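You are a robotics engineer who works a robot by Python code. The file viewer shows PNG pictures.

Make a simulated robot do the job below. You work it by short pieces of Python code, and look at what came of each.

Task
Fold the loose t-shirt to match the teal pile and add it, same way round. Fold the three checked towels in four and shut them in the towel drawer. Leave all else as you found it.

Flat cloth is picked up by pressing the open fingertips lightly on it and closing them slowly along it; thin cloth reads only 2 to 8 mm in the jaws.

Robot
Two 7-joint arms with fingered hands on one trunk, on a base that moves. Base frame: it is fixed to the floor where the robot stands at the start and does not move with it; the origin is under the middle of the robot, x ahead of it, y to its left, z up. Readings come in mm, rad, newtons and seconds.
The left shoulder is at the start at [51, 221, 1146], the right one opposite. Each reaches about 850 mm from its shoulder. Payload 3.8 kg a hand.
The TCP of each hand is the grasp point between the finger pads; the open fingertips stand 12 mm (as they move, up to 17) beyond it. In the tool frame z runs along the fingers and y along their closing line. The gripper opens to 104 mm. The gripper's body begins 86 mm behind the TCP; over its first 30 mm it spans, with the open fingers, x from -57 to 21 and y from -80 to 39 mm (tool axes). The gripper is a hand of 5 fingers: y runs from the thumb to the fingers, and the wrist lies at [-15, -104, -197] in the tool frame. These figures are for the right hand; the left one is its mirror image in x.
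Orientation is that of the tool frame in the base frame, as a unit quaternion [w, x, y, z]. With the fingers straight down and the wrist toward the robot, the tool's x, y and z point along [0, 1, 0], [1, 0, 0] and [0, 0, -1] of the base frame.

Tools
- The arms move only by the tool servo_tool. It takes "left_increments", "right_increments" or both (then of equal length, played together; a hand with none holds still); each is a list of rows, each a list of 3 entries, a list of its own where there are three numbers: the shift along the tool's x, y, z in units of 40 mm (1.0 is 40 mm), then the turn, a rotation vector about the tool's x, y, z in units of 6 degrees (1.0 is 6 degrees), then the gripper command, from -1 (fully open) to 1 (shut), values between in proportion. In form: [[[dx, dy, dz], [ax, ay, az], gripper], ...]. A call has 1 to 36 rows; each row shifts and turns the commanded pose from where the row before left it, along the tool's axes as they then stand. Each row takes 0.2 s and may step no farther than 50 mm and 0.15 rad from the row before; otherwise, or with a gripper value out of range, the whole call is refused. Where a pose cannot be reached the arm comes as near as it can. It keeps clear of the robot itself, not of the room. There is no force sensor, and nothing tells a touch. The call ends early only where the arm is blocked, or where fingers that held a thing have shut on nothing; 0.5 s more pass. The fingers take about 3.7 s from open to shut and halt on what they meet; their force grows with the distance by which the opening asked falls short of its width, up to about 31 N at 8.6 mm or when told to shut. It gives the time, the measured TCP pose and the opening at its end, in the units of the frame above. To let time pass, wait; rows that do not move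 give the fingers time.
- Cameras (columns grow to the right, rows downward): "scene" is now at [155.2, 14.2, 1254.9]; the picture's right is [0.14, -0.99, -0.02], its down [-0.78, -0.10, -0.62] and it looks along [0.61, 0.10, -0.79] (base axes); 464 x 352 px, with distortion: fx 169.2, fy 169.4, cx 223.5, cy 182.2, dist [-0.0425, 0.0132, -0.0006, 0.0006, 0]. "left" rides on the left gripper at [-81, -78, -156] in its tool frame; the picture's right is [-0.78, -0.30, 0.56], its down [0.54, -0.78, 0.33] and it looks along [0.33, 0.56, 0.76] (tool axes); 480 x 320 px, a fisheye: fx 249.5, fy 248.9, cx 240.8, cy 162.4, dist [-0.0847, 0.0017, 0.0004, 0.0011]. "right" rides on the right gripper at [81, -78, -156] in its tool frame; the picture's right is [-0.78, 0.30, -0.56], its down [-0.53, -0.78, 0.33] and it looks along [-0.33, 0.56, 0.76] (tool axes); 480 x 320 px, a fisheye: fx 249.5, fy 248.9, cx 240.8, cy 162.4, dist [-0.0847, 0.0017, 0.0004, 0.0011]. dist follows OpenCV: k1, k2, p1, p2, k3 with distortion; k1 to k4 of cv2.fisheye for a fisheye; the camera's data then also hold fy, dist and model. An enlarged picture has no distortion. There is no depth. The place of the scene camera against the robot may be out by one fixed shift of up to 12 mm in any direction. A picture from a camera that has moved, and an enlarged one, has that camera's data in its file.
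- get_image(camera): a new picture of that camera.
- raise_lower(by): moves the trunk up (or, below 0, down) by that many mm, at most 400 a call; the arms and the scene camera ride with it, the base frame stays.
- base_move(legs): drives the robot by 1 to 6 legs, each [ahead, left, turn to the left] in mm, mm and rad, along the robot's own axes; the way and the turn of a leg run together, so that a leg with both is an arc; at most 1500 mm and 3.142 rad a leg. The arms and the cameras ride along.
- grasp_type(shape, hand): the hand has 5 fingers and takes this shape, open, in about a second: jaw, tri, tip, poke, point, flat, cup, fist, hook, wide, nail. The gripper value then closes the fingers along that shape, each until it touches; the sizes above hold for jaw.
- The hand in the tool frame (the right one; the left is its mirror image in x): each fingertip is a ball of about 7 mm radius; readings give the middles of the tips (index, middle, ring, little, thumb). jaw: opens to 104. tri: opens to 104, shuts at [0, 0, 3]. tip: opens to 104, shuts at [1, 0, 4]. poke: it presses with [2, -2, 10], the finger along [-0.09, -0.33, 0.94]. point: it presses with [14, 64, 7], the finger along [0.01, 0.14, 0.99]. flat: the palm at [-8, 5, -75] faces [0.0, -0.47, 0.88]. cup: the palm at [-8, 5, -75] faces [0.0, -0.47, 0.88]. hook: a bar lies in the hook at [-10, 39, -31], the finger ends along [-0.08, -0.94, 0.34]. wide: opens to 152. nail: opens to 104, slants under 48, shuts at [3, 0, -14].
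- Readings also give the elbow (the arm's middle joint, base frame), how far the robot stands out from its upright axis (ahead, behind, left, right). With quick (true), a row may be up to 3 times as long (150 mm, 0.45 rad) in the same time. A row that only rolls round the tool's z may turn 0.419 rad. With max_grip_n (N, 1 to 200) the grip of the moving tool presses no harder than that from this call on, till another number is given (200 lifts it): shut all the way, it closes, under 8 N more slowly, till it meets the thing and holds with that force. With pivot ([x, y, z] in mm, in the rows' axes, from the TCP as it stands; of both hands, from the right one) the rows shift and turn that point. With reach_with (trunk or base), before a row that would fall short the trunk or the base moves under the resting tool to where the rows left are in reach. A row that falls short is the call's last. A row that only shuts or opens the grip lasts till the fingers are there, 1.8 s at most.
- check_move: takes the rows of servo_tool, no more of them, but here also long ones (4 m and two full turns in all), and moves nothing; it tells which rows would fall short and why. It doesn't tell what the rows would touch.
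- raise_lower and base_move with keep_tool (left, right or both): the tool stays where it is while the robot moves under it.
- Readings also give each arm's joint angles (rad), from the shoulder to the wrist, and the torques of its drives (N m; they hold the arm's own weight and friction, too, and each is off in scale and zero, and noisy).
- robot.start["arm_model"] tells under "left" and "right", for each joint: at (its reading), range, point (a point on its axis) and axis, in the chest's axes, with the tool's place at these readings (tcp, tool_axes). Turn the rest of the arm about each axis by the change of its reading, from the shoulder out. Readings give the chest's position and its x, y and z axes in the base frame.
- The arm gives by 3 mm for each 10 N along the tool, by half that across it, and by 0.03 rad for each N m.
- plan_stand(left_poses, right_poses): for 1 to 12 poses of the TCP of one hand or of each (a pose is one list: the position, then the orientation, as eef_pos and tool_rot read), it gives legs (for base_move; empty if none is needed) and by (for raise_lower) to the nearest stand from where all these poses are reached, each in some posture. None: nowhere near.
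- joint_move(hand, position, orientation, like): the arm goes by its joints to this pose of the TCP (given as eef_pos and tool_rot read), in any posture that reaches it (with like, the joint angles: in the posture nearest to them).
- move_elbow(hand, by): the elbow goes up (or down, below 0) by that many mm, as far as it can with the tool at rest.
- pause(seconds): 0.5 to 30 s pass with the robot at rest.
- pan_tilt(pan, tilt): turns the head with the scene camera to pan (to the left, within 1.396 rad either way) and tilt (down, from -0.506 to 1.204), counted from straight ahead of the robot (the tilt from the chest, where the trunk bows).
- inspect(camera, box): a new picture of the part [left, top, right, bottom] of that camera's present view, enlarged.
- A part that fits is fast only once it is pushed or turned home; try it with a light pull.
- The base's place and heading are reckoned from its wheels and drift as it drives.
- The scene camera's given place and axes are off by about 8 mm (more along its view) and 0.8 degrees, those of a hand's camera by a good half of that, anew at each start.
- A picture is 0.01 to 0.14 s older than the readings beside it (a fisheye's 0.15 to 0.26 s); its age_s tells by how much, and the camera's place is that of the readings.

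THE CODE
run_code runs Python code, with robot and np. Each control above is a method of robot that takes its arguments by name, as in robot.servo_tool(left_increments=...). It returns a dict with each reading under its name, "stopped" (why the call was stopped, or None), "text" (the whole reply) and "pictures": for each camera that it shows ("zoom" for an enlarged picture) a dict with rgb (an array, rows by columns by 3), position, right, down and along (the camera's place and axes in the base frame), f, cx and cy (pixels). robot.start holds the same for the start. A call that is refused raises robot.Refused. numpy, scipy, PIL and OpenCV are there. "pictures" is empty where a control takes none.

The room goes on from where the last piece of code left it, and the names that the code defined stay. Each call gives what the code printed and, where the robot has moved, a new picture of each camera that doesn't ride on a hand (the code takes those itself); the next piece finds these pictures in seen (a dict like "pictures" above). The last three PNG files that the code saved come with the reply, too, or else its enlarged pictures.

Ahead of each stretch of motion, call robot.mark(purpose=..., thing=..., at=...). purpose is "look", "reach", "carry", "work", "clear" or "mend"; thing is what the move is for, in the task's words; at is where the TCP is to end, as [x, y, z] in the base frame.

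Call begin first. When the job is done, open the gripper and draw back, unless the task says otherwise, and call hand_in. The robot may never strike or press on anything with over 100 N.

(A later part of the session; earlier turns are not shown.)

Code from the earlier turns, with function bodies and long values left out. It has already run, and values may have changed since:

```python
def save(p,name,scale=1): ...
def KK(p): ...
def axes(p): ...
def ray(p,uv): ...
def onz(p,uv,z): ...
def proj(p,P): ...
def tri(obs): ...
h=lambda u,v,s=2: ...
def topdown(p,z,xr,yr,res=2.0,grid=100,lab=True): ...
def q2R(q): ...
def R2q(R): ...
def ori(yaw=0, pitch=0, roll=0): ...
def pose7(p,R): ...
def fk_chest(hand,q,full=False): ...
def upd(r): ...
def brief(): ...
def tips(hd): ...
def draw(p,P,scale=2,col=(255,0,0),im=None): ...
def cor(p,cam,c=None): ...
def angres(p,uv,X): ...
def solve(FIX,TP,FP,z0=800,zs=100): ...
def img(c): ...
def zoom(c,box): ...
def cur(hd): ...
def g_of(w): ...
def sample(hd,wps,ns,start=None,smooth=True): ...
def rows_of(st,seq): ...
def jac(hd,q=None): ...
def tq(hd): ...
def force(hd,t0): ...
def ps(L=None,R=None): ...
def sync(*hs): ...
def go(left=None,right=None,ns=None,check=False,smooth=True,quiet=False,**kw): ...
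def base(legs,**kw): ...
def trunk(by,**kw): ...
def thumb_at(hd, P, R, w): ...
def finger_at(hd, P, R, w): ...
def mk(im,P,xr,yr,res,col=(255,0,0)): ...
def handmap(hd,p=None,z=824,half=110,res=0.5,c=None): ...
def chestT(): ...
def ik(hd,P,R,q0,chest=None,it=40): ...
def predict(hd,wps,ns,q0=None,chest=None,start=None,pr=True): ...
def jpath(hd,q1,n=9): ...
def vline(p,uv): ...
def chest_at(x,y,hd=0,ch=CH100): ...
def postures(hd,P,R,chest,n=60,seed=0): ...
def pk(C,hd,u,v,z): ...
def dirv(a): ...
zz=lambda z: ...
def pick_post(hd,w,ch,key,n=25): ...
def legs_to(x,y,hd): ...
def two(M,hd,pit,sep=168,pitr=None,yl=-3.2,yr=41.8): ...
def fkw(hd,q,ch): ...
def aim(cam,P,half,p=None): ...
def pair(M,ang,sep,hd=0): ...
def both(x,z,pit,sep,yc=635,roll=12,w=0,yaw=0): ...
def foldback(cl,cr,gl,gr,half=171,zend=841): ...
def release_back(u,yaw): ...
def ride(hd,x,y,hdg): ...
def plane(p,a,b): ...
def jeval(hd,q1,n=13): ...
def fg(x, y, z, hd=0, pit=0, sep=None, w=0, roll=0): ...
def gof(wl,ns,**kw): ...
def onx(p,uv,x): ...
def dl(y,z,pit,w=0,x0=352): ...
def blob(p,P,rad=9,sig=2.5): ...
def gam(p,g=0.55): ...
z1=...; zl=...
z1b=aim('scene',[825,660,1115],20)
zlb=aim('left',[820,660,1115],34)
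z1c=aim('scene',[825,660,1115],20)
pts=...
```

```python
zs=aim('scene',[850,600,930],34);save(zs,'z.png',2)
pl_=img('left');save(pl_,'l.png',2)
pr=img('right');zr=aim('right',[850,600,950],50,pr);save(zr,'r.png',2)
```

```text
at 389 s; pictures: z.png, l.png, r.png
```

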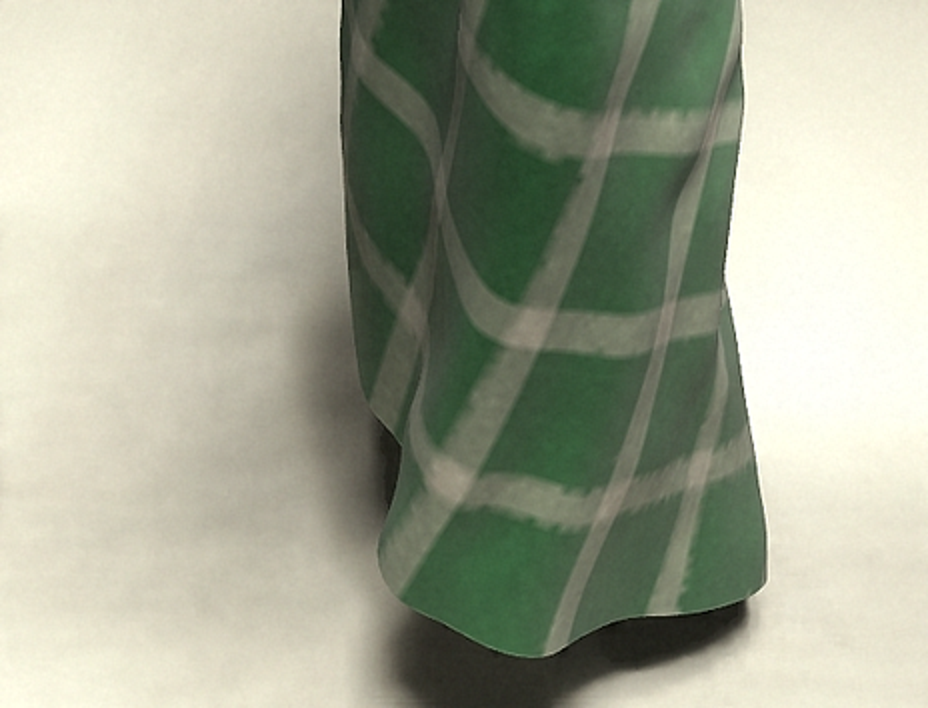

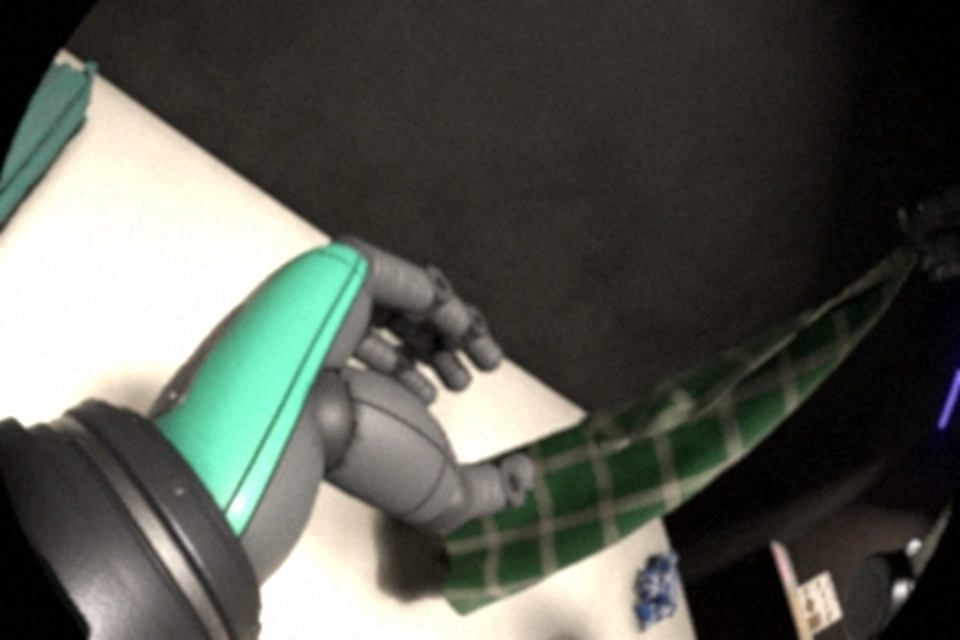

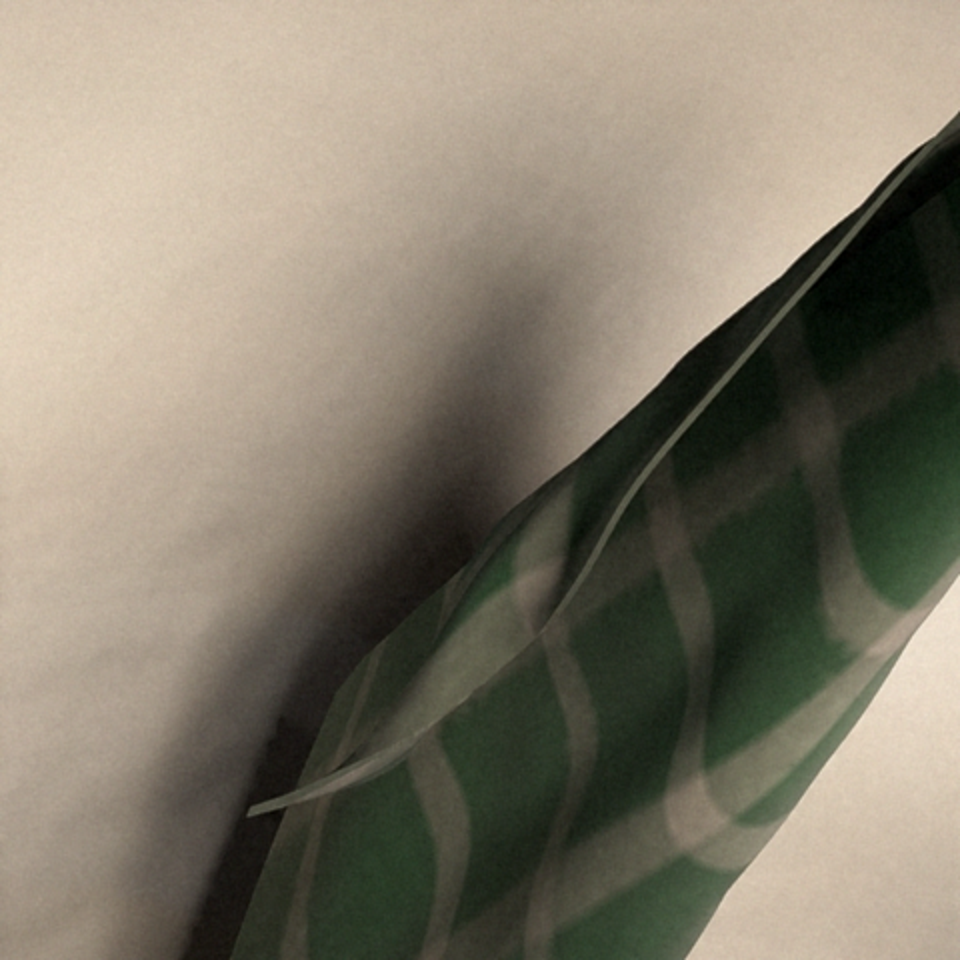

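```python
WR=[([855,585,1415],ori(28,50,0),0),([860,575,1440],ori(70,52,0),0)];WL=[([795,795,1060],ori(9,0,-78),36),([810,800,1010],ori(0,0,-72),36)]
ns=[8,8]
predict('right',WR,ns);predict('left',WL+[([850,660,990],ori(0,0,-72),36)],ns+[4])
if go(left=WL,right=WR,ns=ns,check=True):
    go(left=WL,right=WR,ns=ns)
    robot.pause(seconds=1.5)
    z1=aim('scene',[860,590,990],48);save(z1,'z.png',2)
    pl_=img('left');save(pl_,'l.png',2)
```

```text
right [ 855.  585. 1415.] e 0 0.00 elb [ 641.  298. 1182.] wr [ 669.  469. 1462.] [ 1.74  0.47 -0.54  1.8   0.86 -1.35  0.52]
right [ 860.  575. 1440.] e 0 0.00 elb [ 652.  330. 1186.] wr [ 799.  363. 1479.] [ 1.74  0.33 -0.28  1.23  1.64 -1.33 -0.31]
left [ 795.  795. 1060.] e 0 0.00 elb [399. 989. 888.] wr [ 661.  972. 1086.] [ 0.12  0.44  0.27  2.28  1.31 -1.06  0.91]
left [ 810.  800. 1010.] e 0 0.00 elb [ 418. 1001.  896.] wr [ 705.  992. 1057.] [ 0.2   0.49  0.2   2.07  1.46 -1.14  0.65]
left [850. 660. 990.] e 0 0.00 elb [468. 944. 884.] wr [ 746.  852. 1037.] [ 0.37  0.31 -0.2   1.99  1.07 -0.96  0.82]
max step 7 mm 0.094 rad; every row is in reach
left at [ 810.7  799.9 1010.1] err [ 0.7 -0.1  0.1] ang 0.001 w 36.0
right at [ 860.2  575.6 1438.8] err [ 0.2  0.6 -1.2] ang 0.003 w 4.3
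at 395 s; pictures: scene, z.png, l.png
```

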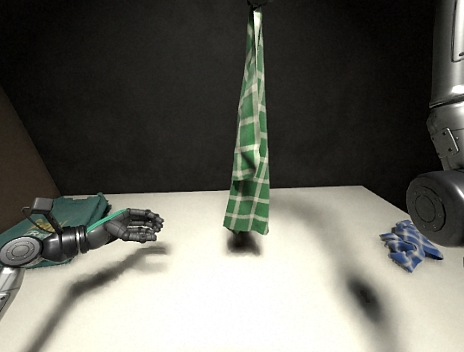

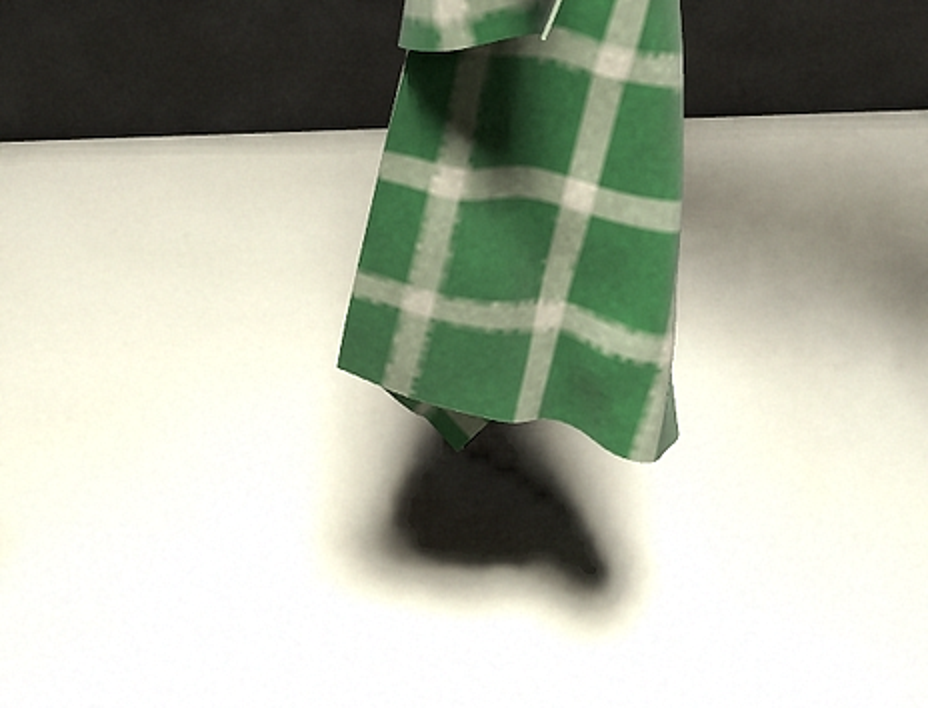

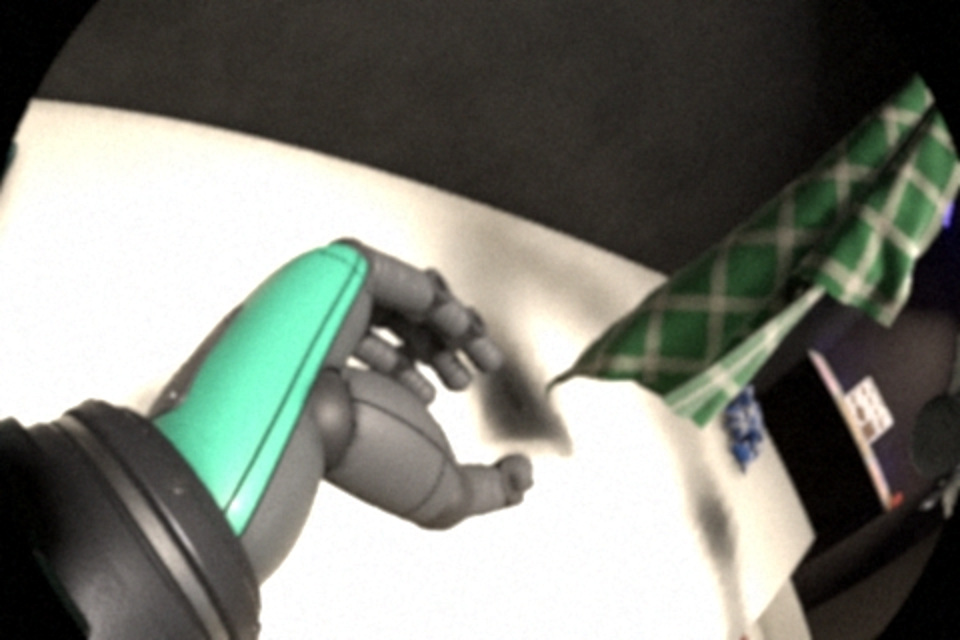

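```python
Cc=tri([(z1,h(338,367)),(pl_,h(665,400))]);print(Cc)
z1=aim('scene',Cc[0]+[0,-25,20],22);save(z1,'z.png',2)
zl=aim('left',Cc[0]+[0,-25,20],45);save(zl,'l.png',2)
```

```text
(array([ 829.123,  639.579, 1008.093]), [3.5, 3.5])
at 395 s; pictures: z.png, l.png
```

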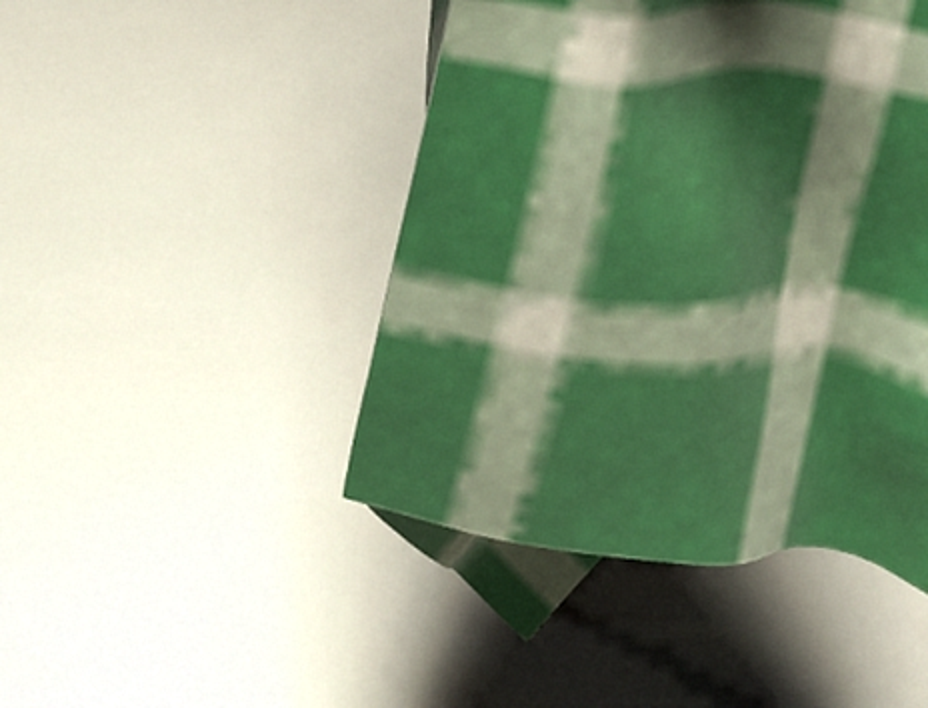

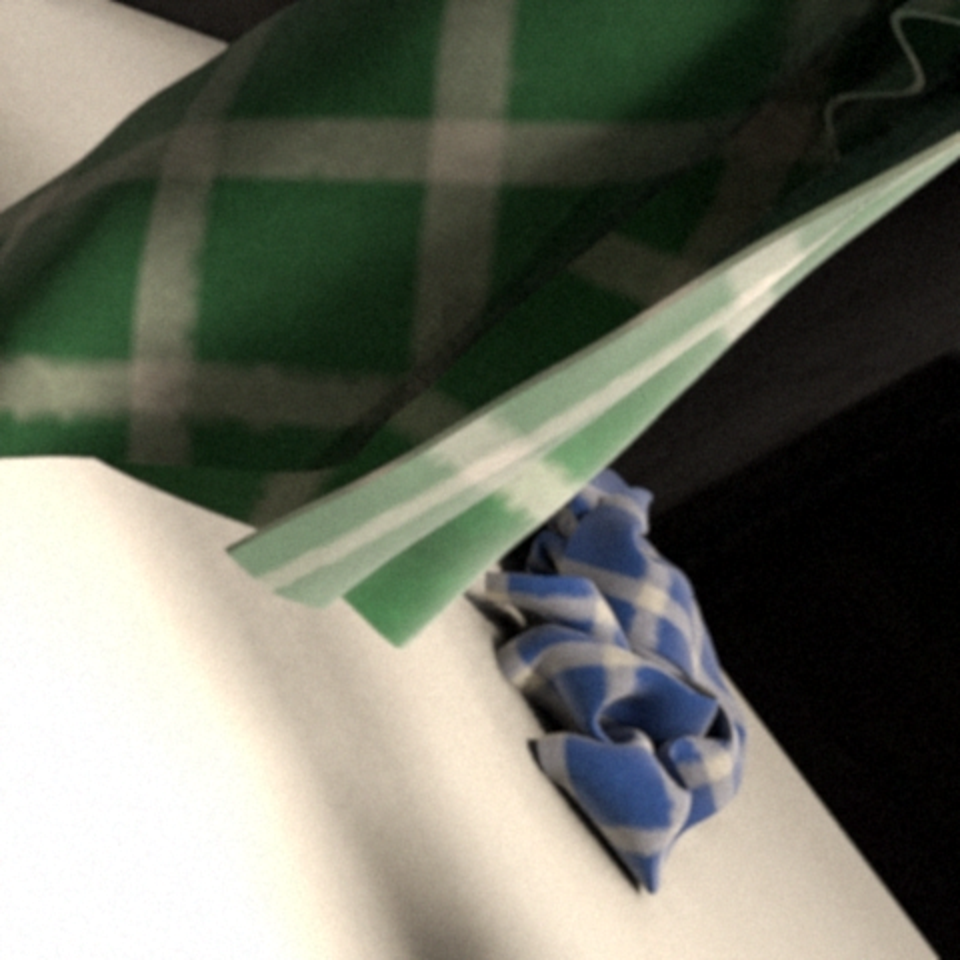

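```python
pts={'corner':((344,496),(226,549)),'edge1':((386,303),(452,432)),'cross':((533,325),(492,460)),'bot1':((485,533),(272,584)),'edge2':((445,28),(765,245))}
Q={}
for k,(a,b) in pts.items(): r=tri([(z1,h(*a)),(zl,h(*b))]);Q[k]=r[0];print(k,r)
def pinch_frame(c,up,side,ins=(20,20)):
    e1=(up-c)/np.linalg.norm(up-c);e2=(side-c);e2-=e1*(e2@e1);e2/=np.linalg.norm(e2);n=np.cross(e1,e2);n*=np.sign(n[0])
    return c+e1*ins[0]+e2*ins[1],e1,e2,n
print(pinch_frame(Q['corner'],Q['edge1'],Q['bot1']))
```

```text
corner (array([ 825.26,  633.62, 1002.47]), [1.3, 1.3])
edge1 (array([ 823.478,  627.19 , 1042.284]), [1.7, 1.7])
cross (array([ 823.085,  604.603, 1037.968]), [1.7, 1.7])
bot1 (array([823.052, 611.005, 996.267]), [1.3, 1.3])
edge2 (array([ 824.171,  618.874, 1091.666]), [1.7, 1.7])
(array([ 822.401,  610.801, 1018.935]), array([-0.044, -0.159,  0.986]), array([-0.099, -0.982, -0.163]), array([ 0.994, -0.105,  0.028]))
at 395 s; pictures: none, as the robot has not moved
```

```python
Pp=np.array([822.5,610,1019.]);Rp=ori(-6,0,-80);zd=Rp[:,2]
WL=[(Pp-60*zd,Rp,34),(Pp,Rp,34),(Pp,Rp,0),(Pp,Rp,0)];ns=[5,4,5,2]
predict('left',WL,ns)
if go(left=WL,ns=ns,check=True):
    robot.mark(purpose='reach',thing='green checked towel corner',at=Pp.round().tolist())
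    go(left=WL,ns=ns)
    save(aim('scene',Pp,26),'z.png',2);save(aim('left',Pp,70),'l.png',2)
```

```text
left [ 829.  669. 1029.] e 0 0.00 elb [469. 946. 885.] wr [ 745.  876. 1049.] [ 0.38  0.32 -0.12  2.01  1.3  -1.01  0.76]
left [ 822.  610. 1019.] e 0 0.00 elb [471. 919. 878.] wr [ 739.  817. 1039.] [ 0.38  0.24 -0.26  2.01  1.14 -0.94  0.82]
left [ 822.  610. 1019.] e 0 0.00 elb [471. 919. 878.] wr [ 739.  817. 1039.] [ 0.38  0.24 -0.26  2.01  1.14 -0.94  0.82]
left [ 822.  610. 1019.] e 0 0.00 elb [471. 919. 878.] wr [ 739.  817. 1039.] [ 0.38  0.24 -0.26  2.01  1.14 -0.94  0.82]
max step 33 mm 0.035 rad; every row is in reach
left at [ 823.6  610.1 1019. ] err [1.1 0.1 0. ] ang 0.006 w 4.3
at 401 s; pictures: scene, z.png, l.png
```

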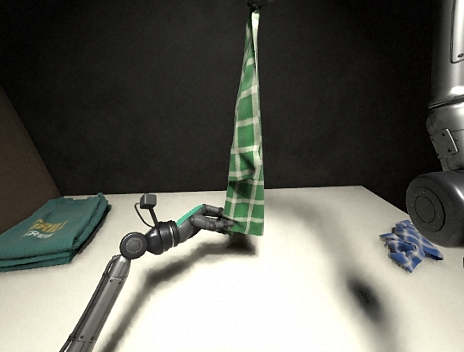

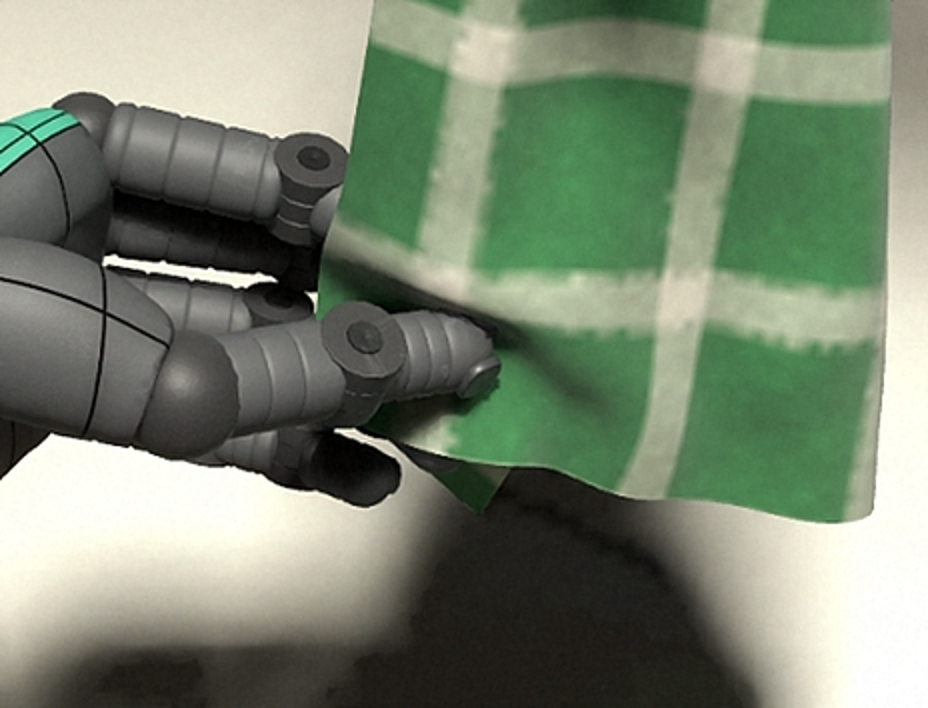

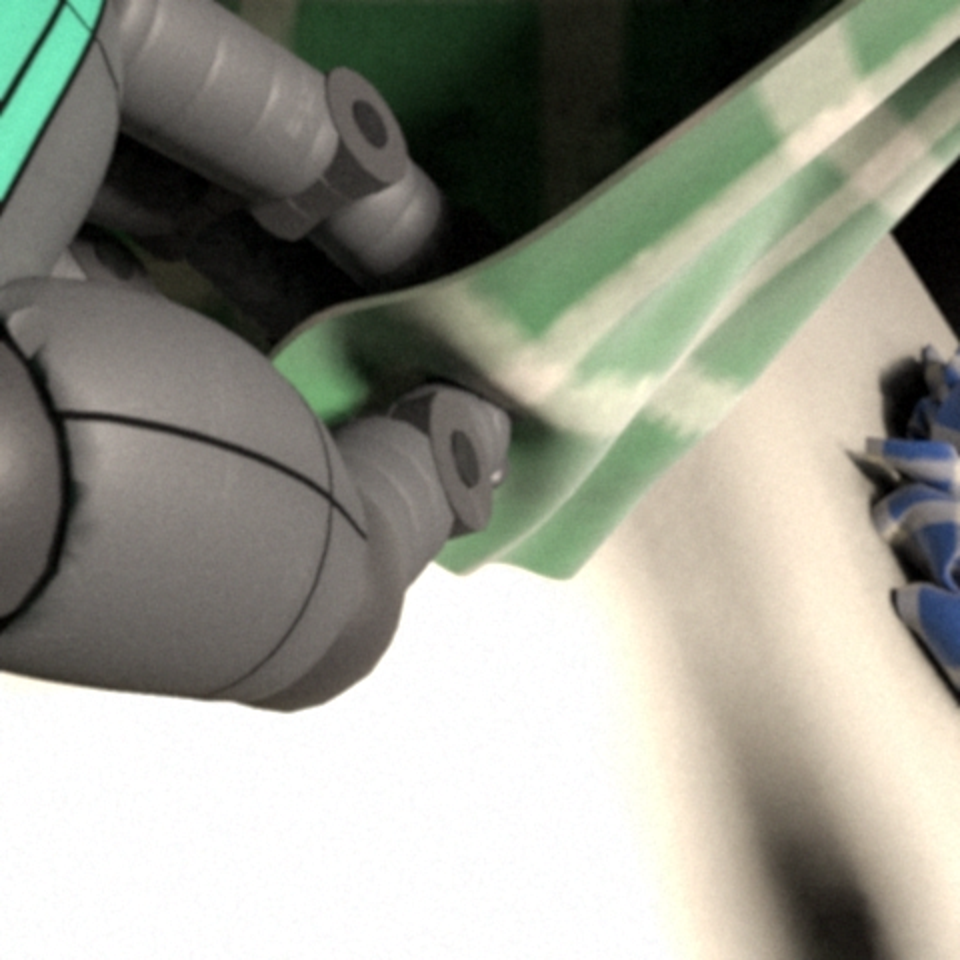

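```python
def sw(M,ang,sep,oL,oR):
    a=pair(M,ang,sep);return (a[0],ori(*oL),0),(a[1],ori(*oR),0)
wl=[sw([835,603,1230],-62,416,(-6,5,-62),(58,45,8)),sw([822,620,1230],-32,414,(-4,12,-38),(35,33,18)),sw([810,635,1230],0,414,(0,20,-14),(10,22,24))]
ns=[5,6,6]
predict('left',[w[0] for w in wl],ns);predict('right',[w[1] for w in wl],ns)
if gof(wl,ns,check=True):
    robot.mark(purpose='work',thing='green checked towel (spread it)',at=[810,842,1230])
    gof(wl,ns)
    robot.pause(seconds=0.8)
    zs=aim('scene',[810,635,1100],125);save(zs,'z.png',2);save(aim('scene',cur('right')[0]+[0,20,-30],40),'r.png',2)
```

```text
left [ 835.  701. 1046.] e 0 0.00 elb [500. 982. 914.] wr [ 744.  893. 1116.] [ 0.52  0.45 -0.12  2.06  1.19 -1.17  0.78]
left [ 822.  796. 1120.] e 0 0.00 elb [ 526. 1049.  984.] wr [ 699.  938. 1242.] [ 0.75  0.71 -0.04  2.16  1.18 -1.45  0.78]
left [ 810.  842. 1230.] e 0 0.00 elb [ 574. 1067. 1094.] wr [ 648.  904. 1371.] [ 1.3   0.82 -0.28  2.13  1.05 -1.77  0.8 ]
right [ 835.  505. 1414.] e 0 0.00 elb [ 634.  281. 1173.] wr [ 759.  305. 1476.] [ 1.69  0.5  -0.25  1.37  1.65 -1.46 -0.13]
right [ 822.  444. 1340.] e 0 0.00 elb [ 595.  223. 1133.] wr [ 712.  275. 1436.] [ 1.51  0.74 -0.23  1.65  1.57 -1.52  0.19]
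right [ 810.  428. 1230.] e 0 0.00 elb [ 530.  176. 1083.] wr [ 667.  307. 1352.] [ 1.13  0.98 -0.15  2.06  1.39 -1.45  0.65]
max step 21 mm 0.077 rad; every row is in reach
left at [ 810.6  841.3 1230. ] err [ 0.6 -0.7  0. ] ang 0.004 w 2.2
right at [ 810.2  428.3 1229.2] err [ 0.2  0.3 -0.8] ang 0.005 w 3.8
at 409 s; pictures: scene, z.png, r.png
```

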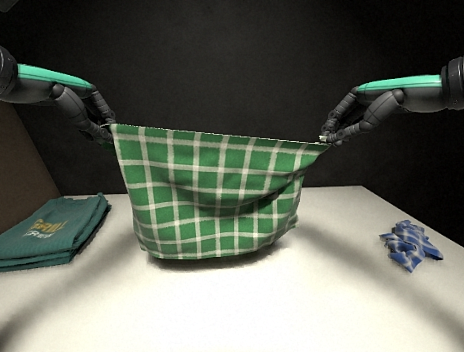

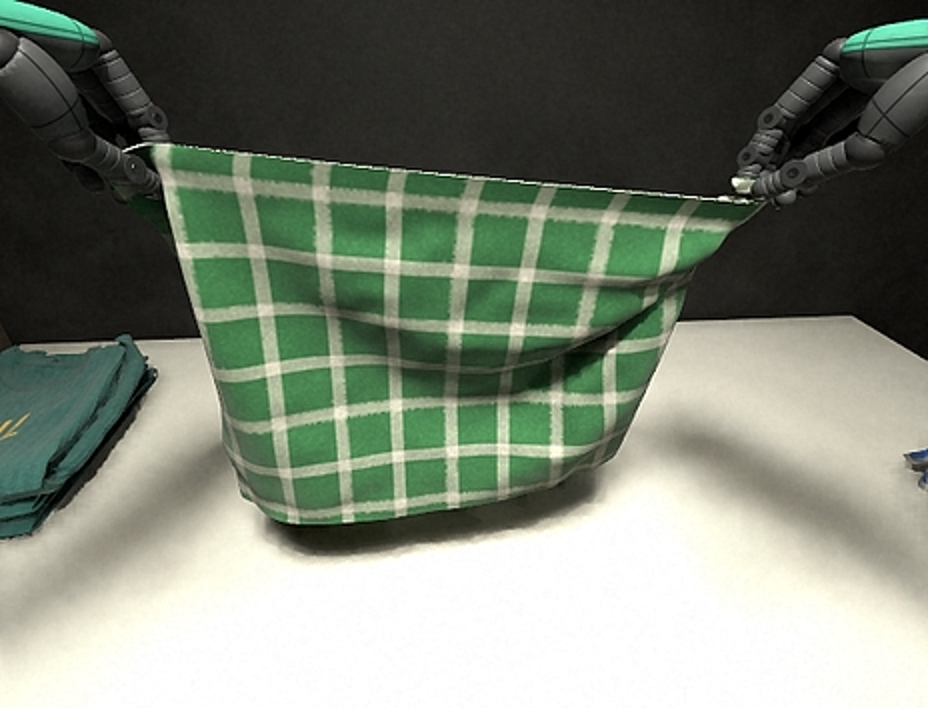

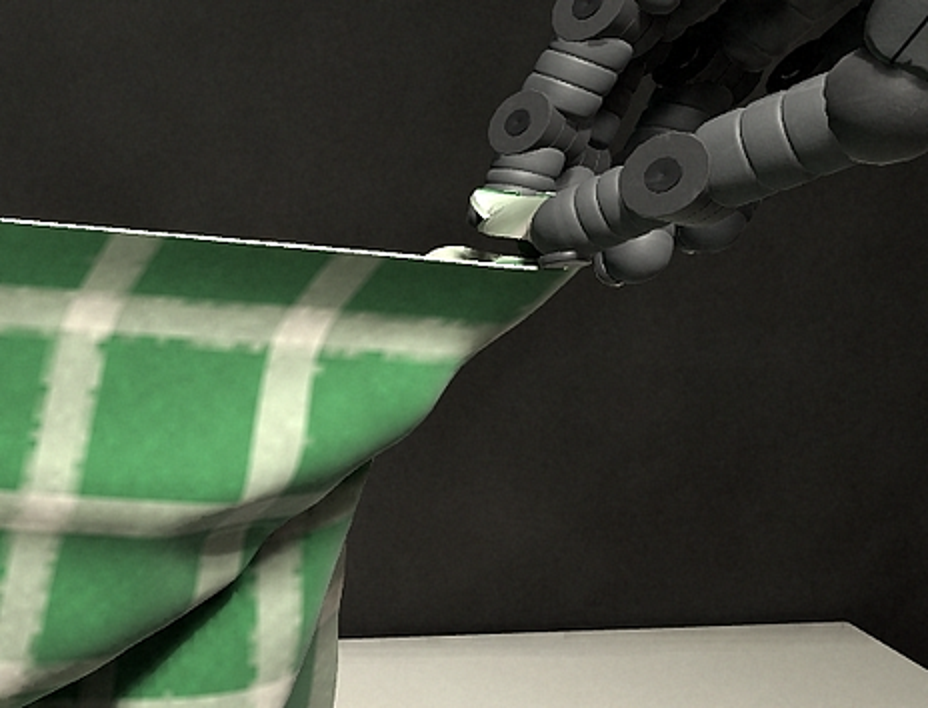

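```python
wl=[sw([825,630,1232],32,410,(-10,33,-14),(0,14,42)),sw([840,622,1240],66,405,(-20,45,-10),(-10,5,62))]
PR1=wl[-1][1][0]
WL=[w[0] for w in wl]+[([850,680,1440],ori(-25,48,-8),0)]*2
WR=[w[1] for w in wl]+[(PR1+[0,0,-4],ori(-10,4,66),30),([815,440,1020],ori(-12,0,74),36)]
ns=[6,6,4,5]
predict('left',WL,ns);predict('right',WR,ns)
if go(left=WL,right=WR,ns=ns,check=True):
    robot.mark(purpose='work',thing='green checked towel (take the corner flat)',at=[830,600,1010])
    go(left=WL,right=WR,ns=ns)
    robot.pause(seconds=1.5)
    z1=aim('scene',[850,660,1030],60);save(z1,'z.png',2)
    pr=img('right');save(pr,'r.png',2)
```

```text
left [ 825.  804. 1341.] e 0 0.00 elb [ 611. 1032. 1143.] wr [ 649.  898. 1441.] [ 1.56  0.67 -0.32  1.93  1.04 -1.67  0.63]
left [ 840.  704. 1425.] e 0 0.00 elb [ 643.  969. 1192.] wr [ 660.  822. 1487.] [ 1.77  0.43 -0.47  1.75  0.91 -1.49  0.58]
left [ 850.  680. 1440.] e 0 0.00 elb [ 648.  954. 1197.] wr [ 674.  809. 1492.] [ 1.79  0.38 -0.48  1.68  0.9  -1.4   0.52]
left [ 850.  680. 1440.] e 0 0.00 elb [ 648.  954. 1197.] wr [ 674.  809. 1492.] [ 1.79  0.38 -0.48  1.68  0.9  -1.4   0.52]
right [ 825.  456. 1123.] e 0 0.00 elb [ 482.  179. 1014.] wr [ 691.  313. 1231.] [ 0.64  0.95 -0.02  2.17  1.31 -1.19  0.85]
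right [ 840.  540. 1055.] e 0 0.00 elb [470. 231. 943.] wr [ 699.  380. 1125.] [ 0.44  0.71 -0.17  2.23  0.96 -0.97  1.19]
right [ 840.  540. 1051.] e 0 0.00 elb [460. 234. 935.] wr [ 700.  375. 1110.] [ 0.39  0.69 -0.14  2.22  1.   -0.91  1.17]
right [ 815.  440. 1020.] e 0 0.00 elb [372. 211. 939.] wr [ 673.  272. 1060.] [-0.01  0.75  0.24  2.17  1.48 -0.78  0.84]
max step 32 mm 0.066 rad; every row is in reach
left at [ 850.6  679.9 1440.9] err [ 0.6 -0.1  0.9] ang 0.003 w 2.4
right at [ 816.   439.6 1018.9] err [ 1.  -0.4 -1.1] ang 0.004 w 36.7
at 419 s; pictures: scene, z.png, r.png
```

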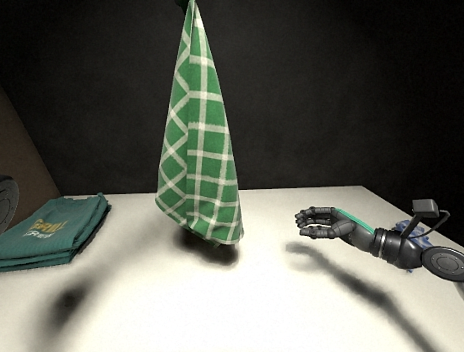

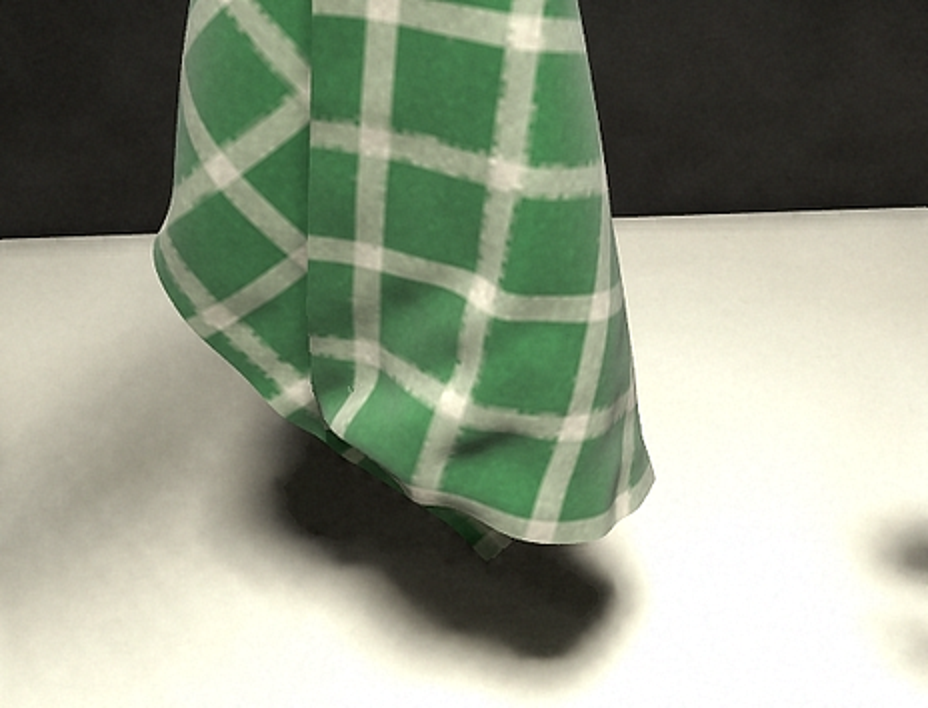

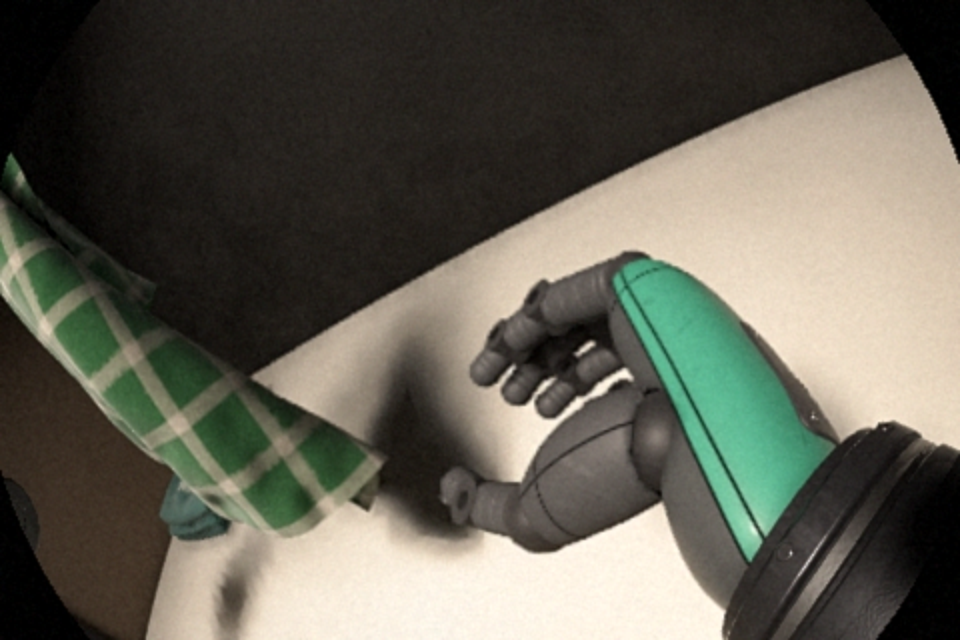

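```python
for o in [(-35,20,50),(-25,30,45),(-45,10,60),(-20,40,40),(-10,45,30),(-60,0,65),(-80,-15,55),(30,65,0),(50,70,0)]:
    for P in ([860,720,1420],[840,780,1400]):
        q=predict('left',[(P,ori(*o),0)],[12],pr=False);q2,e,a,pts=ik('left',P,ori(*o),q);print(o,P,round(e),round(a,2),q2.round(2),pts[3].round(),pts[5].round())
save(aim('scene',[850,690,1330],60),'z.png',2);save(img('left'),'l.png',2)
```

```text
(-35, 20, 50) [860, 720, 1420] 0 0.0 [ 2.16  0.31 -0.96  1.5   0.71 -1.78  0.04] [ 624.  925. 1289.] [ 660.  687. 1514.]
(-35, 20, 50) [840, 780, 1400] 0 0.0 [ 2.07  0.5  -0.88  1.72  0.75 -1.82  0.02] [ 618.  979. 1261.] [ 640.  747. 1494.]
(-25, 30, 45) [860, 720, 1420] 0 0.0 [ 2.15  0.31 -0.99  1.55  0.57 -1.81  0.26] [ 627.  923. 1285.] [ 656.  673. 1498.]
(-25, 30, 45) [840, 780, 1400] 0 0.0 [ 2.06  0.5  -0.91  1.78  0.62 -1.85  0.24] [ 620.  977. 1258.] [ 636.  733. 1478.]
(-45, 10, 60) [860, 720, 1420] 0 0.0 [ 2.17  0.34 -0.98  1.52  0.77 -1.74 -0.21] [ 622.  931. 1290.] [ 658.  691. 1512.]
(-45, 10, 60) [840, 780, 1400] 0 0.0 [ 2.08  0.53 -0.89  1.74  0.82 -1.78 -0.23] [ 614.  985. 1262.] [ 638.  751. 1492.]
(-20, 40, 40) [860, 720, 1420] 0 0.0 [ 2.09  0.34 -0.98  1.65  0.46 -1.8   0.43] [ 632.  931. 1271.] [ 648.  674. 1476.]
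(-20, 40, 40) [840, 780, 1400] 0 0.0 [ 2.    0.53 -0.89  1.87  0.5  -1.83  0.4 ] [ 622.  985. 1243.] [ 628.  734. 1456.]
(-10, 45, 30) [860, 720, 1420] 0 0.0 [ 2.08  0.32 -0.97  1.66  0.39 -1.84  0.57] [ 634.  928. 1267.] [ 648.  670. 1472.]
(-10, 45, 30) [840, 780, 1400] 0 0.0 [ 1.99  0.51 -0.88  1.88  0.44 -1.87  0.54] [ 625.  982. 1239.] [ 628.  730. 1452.]
(-60, 0, 65) [860, 720, 1420] 0 0.0 [ 2.13  0.39 -0.9   1.56  0.92 -1.66 -0.51] [ 622.  948. 1278.] [ 658.  724. 1517.]
(-60, 0, 65) [840, 780, 1400] 0 0.0 [ 2.03  0.58 -0.81  1.75  0.98 -1.7  -0.54] [ 612.  999. 1249.] [ 638.  784. 1497.]
(-80, -15, 55) [860, 720, 1420] 0 0.0 [ 2.17  0.31 -0.79  1.25  1.21 -1.76 -0.96] [ 621.  926. 1294.] [ 697.  761. 1568.]
(-80, -15, 55) [840, 780, 1400] 0 0.0 [ 2.07  0.48 -0.71  1.46  1.27 -1.82 -0.96] [ 617.  977. 1264.] [ 677.  821. 1548.]
(30, 65, 0) [860, 720, 1420] 0 0.0 [ 2.02  0.26 -1.1   1.71 -0.07 -1.96  0.94] [ 646.  909. 1249.] [ 659.  622. 1409.]
(30, 65, 0) [840, 780, 1400] 0 0.0 [ 1.92  0.46 -1.03  1.95 -0.05 -1.98  0.9 ] [ 638.  966. 1222.] [ 639.  682. 1389.]
(50, 70, 0) [860, 720, 1420] 0 0.0 [ 1.86 -0.01 -1.    1.43 -0.67 -2.01  0.69] [ 661.  831. 1208.] [ 706.  560. 1389.]
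(50, 70, 0) [840, 780, 1400] 0 0.0 [ 1.71  0.15 -0.91  1.72 -0.75 -2.01  0.57] [ 667.  879. 1167.] [ 686.  620. 1369.]
at 422 s; pictures: z.png, l.png
```

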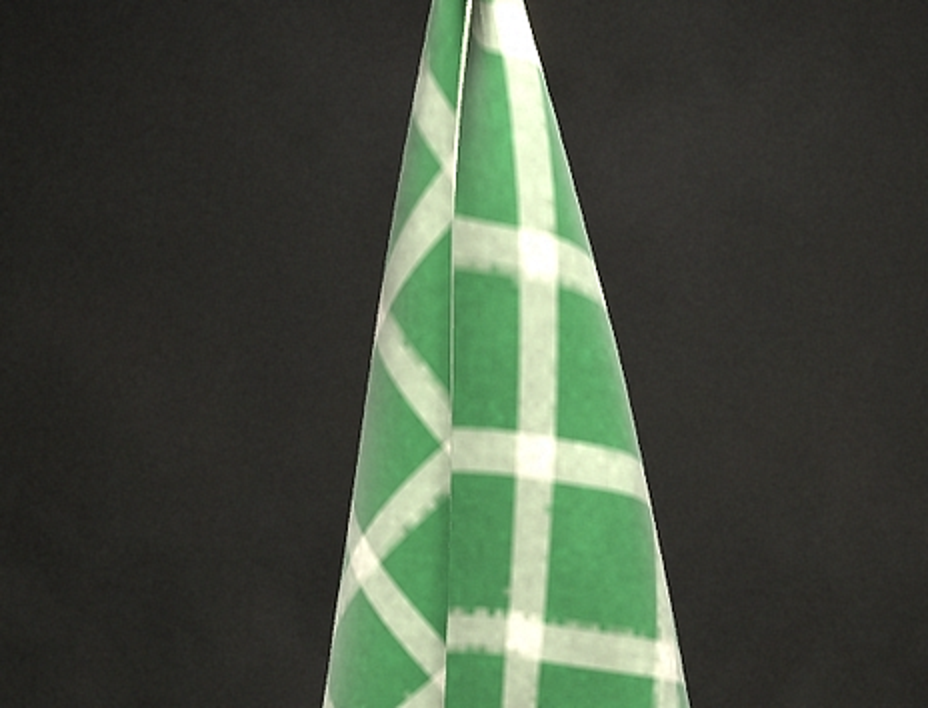

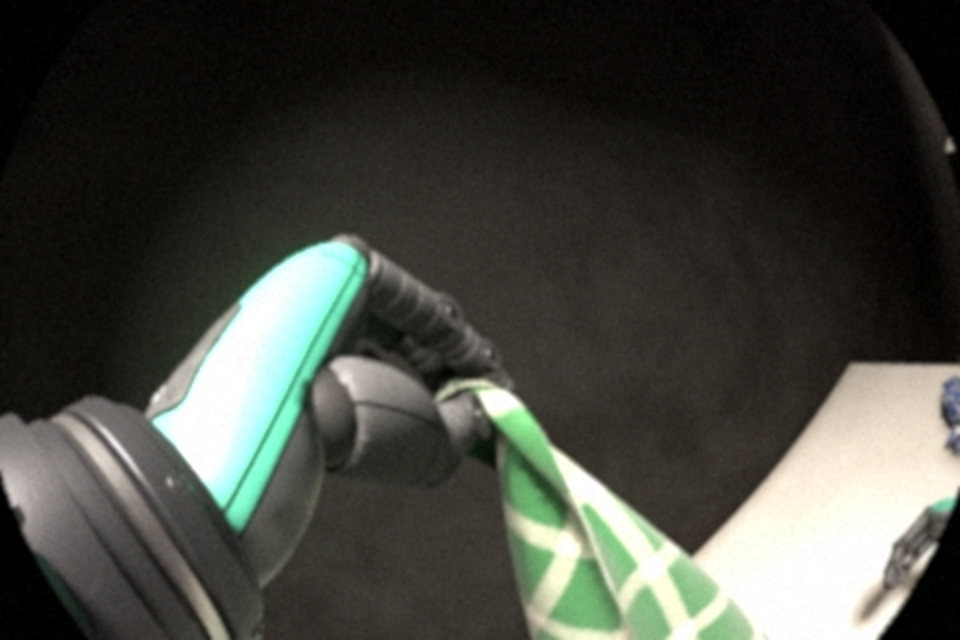

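```python
WL=[([855,700,1430],ori(-40,10,62),0)]
predict('left',WL,[12])
if go(left=WL,ns=[12],check=True):
    go(left=WL,ns=[12])
    robot.pause(seconds=1.5)
    z1=aim('scene',[850,680,1130],110);save(z1,'z.png',2)
    pr=img('right');save(pr,'r.png',2);save(img('left'),'l.png',2)
```

```text
left [ 855.  700. 1430.] e 0 0.00 elb [ 617.  903. 1309.] wr [ 655.  650. 1516.] [ 2.24  0.24 -1.05  1.43  0.72 -1.79 -0.16]
max step 2 mm 0.106 rad; every row is in reach
left at [ 854.8  699.8 1430.9] err [-0.2 -0.2  0.9] ang 0.006 w 2.4
at 427 s; pictures: scene, z.png, r.png, l.png
```

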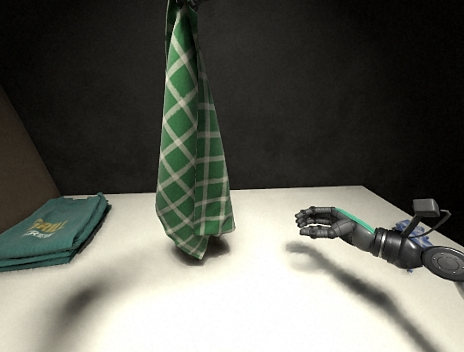

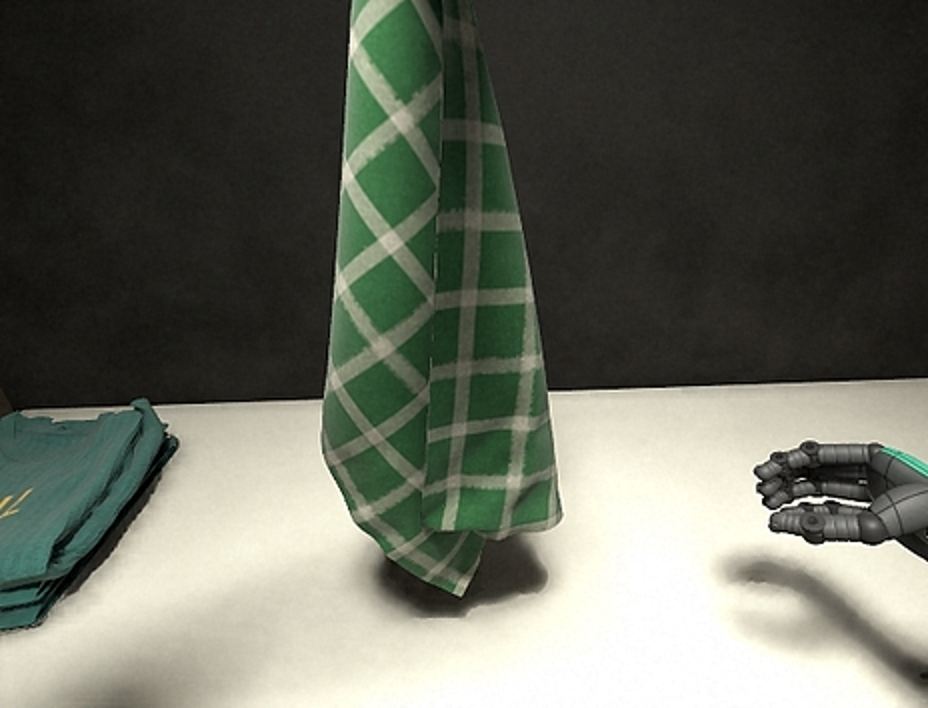

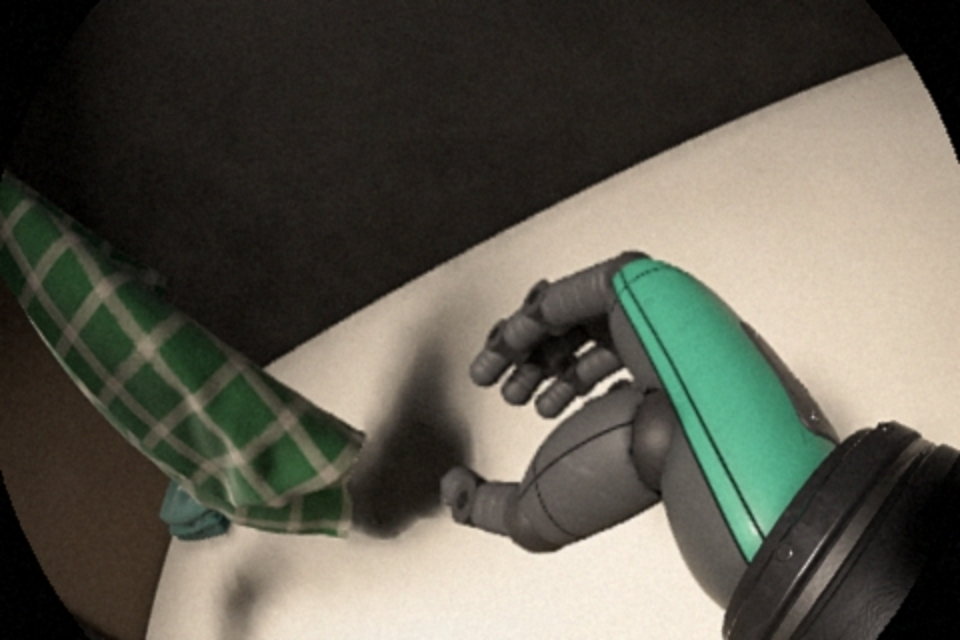

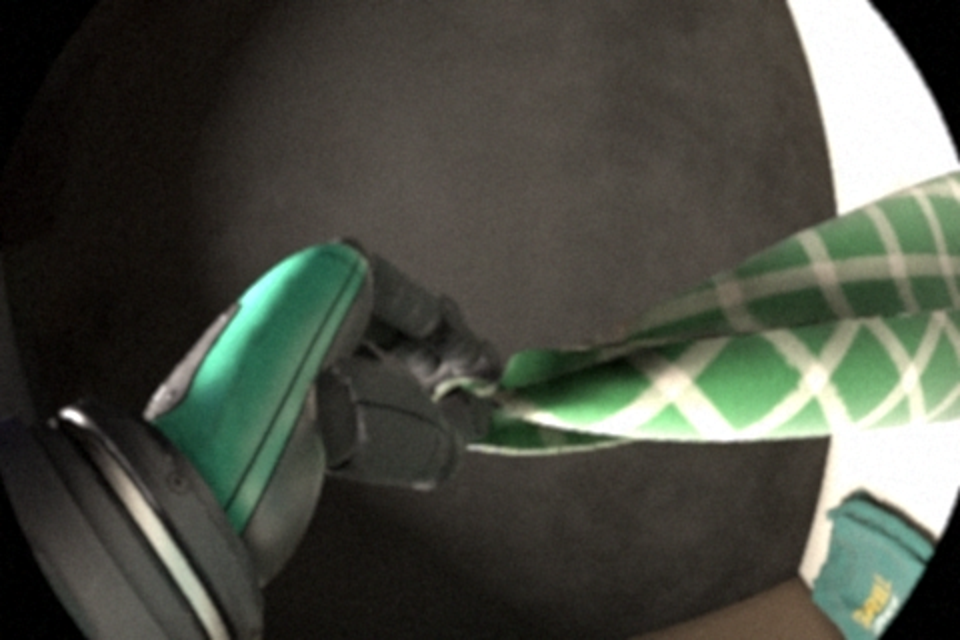

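```python
z1=aim('scene',[840,690,970],36);save(z1,'z.png',2)
zr=aim('right',[840,690,970],50);save(zr,'r.png',2)
zl=aim('left',[840,690,970],45);save(zl,'l.png',2)
```

```text
at 429 s; pictures: z.png, r.png, l.png
```

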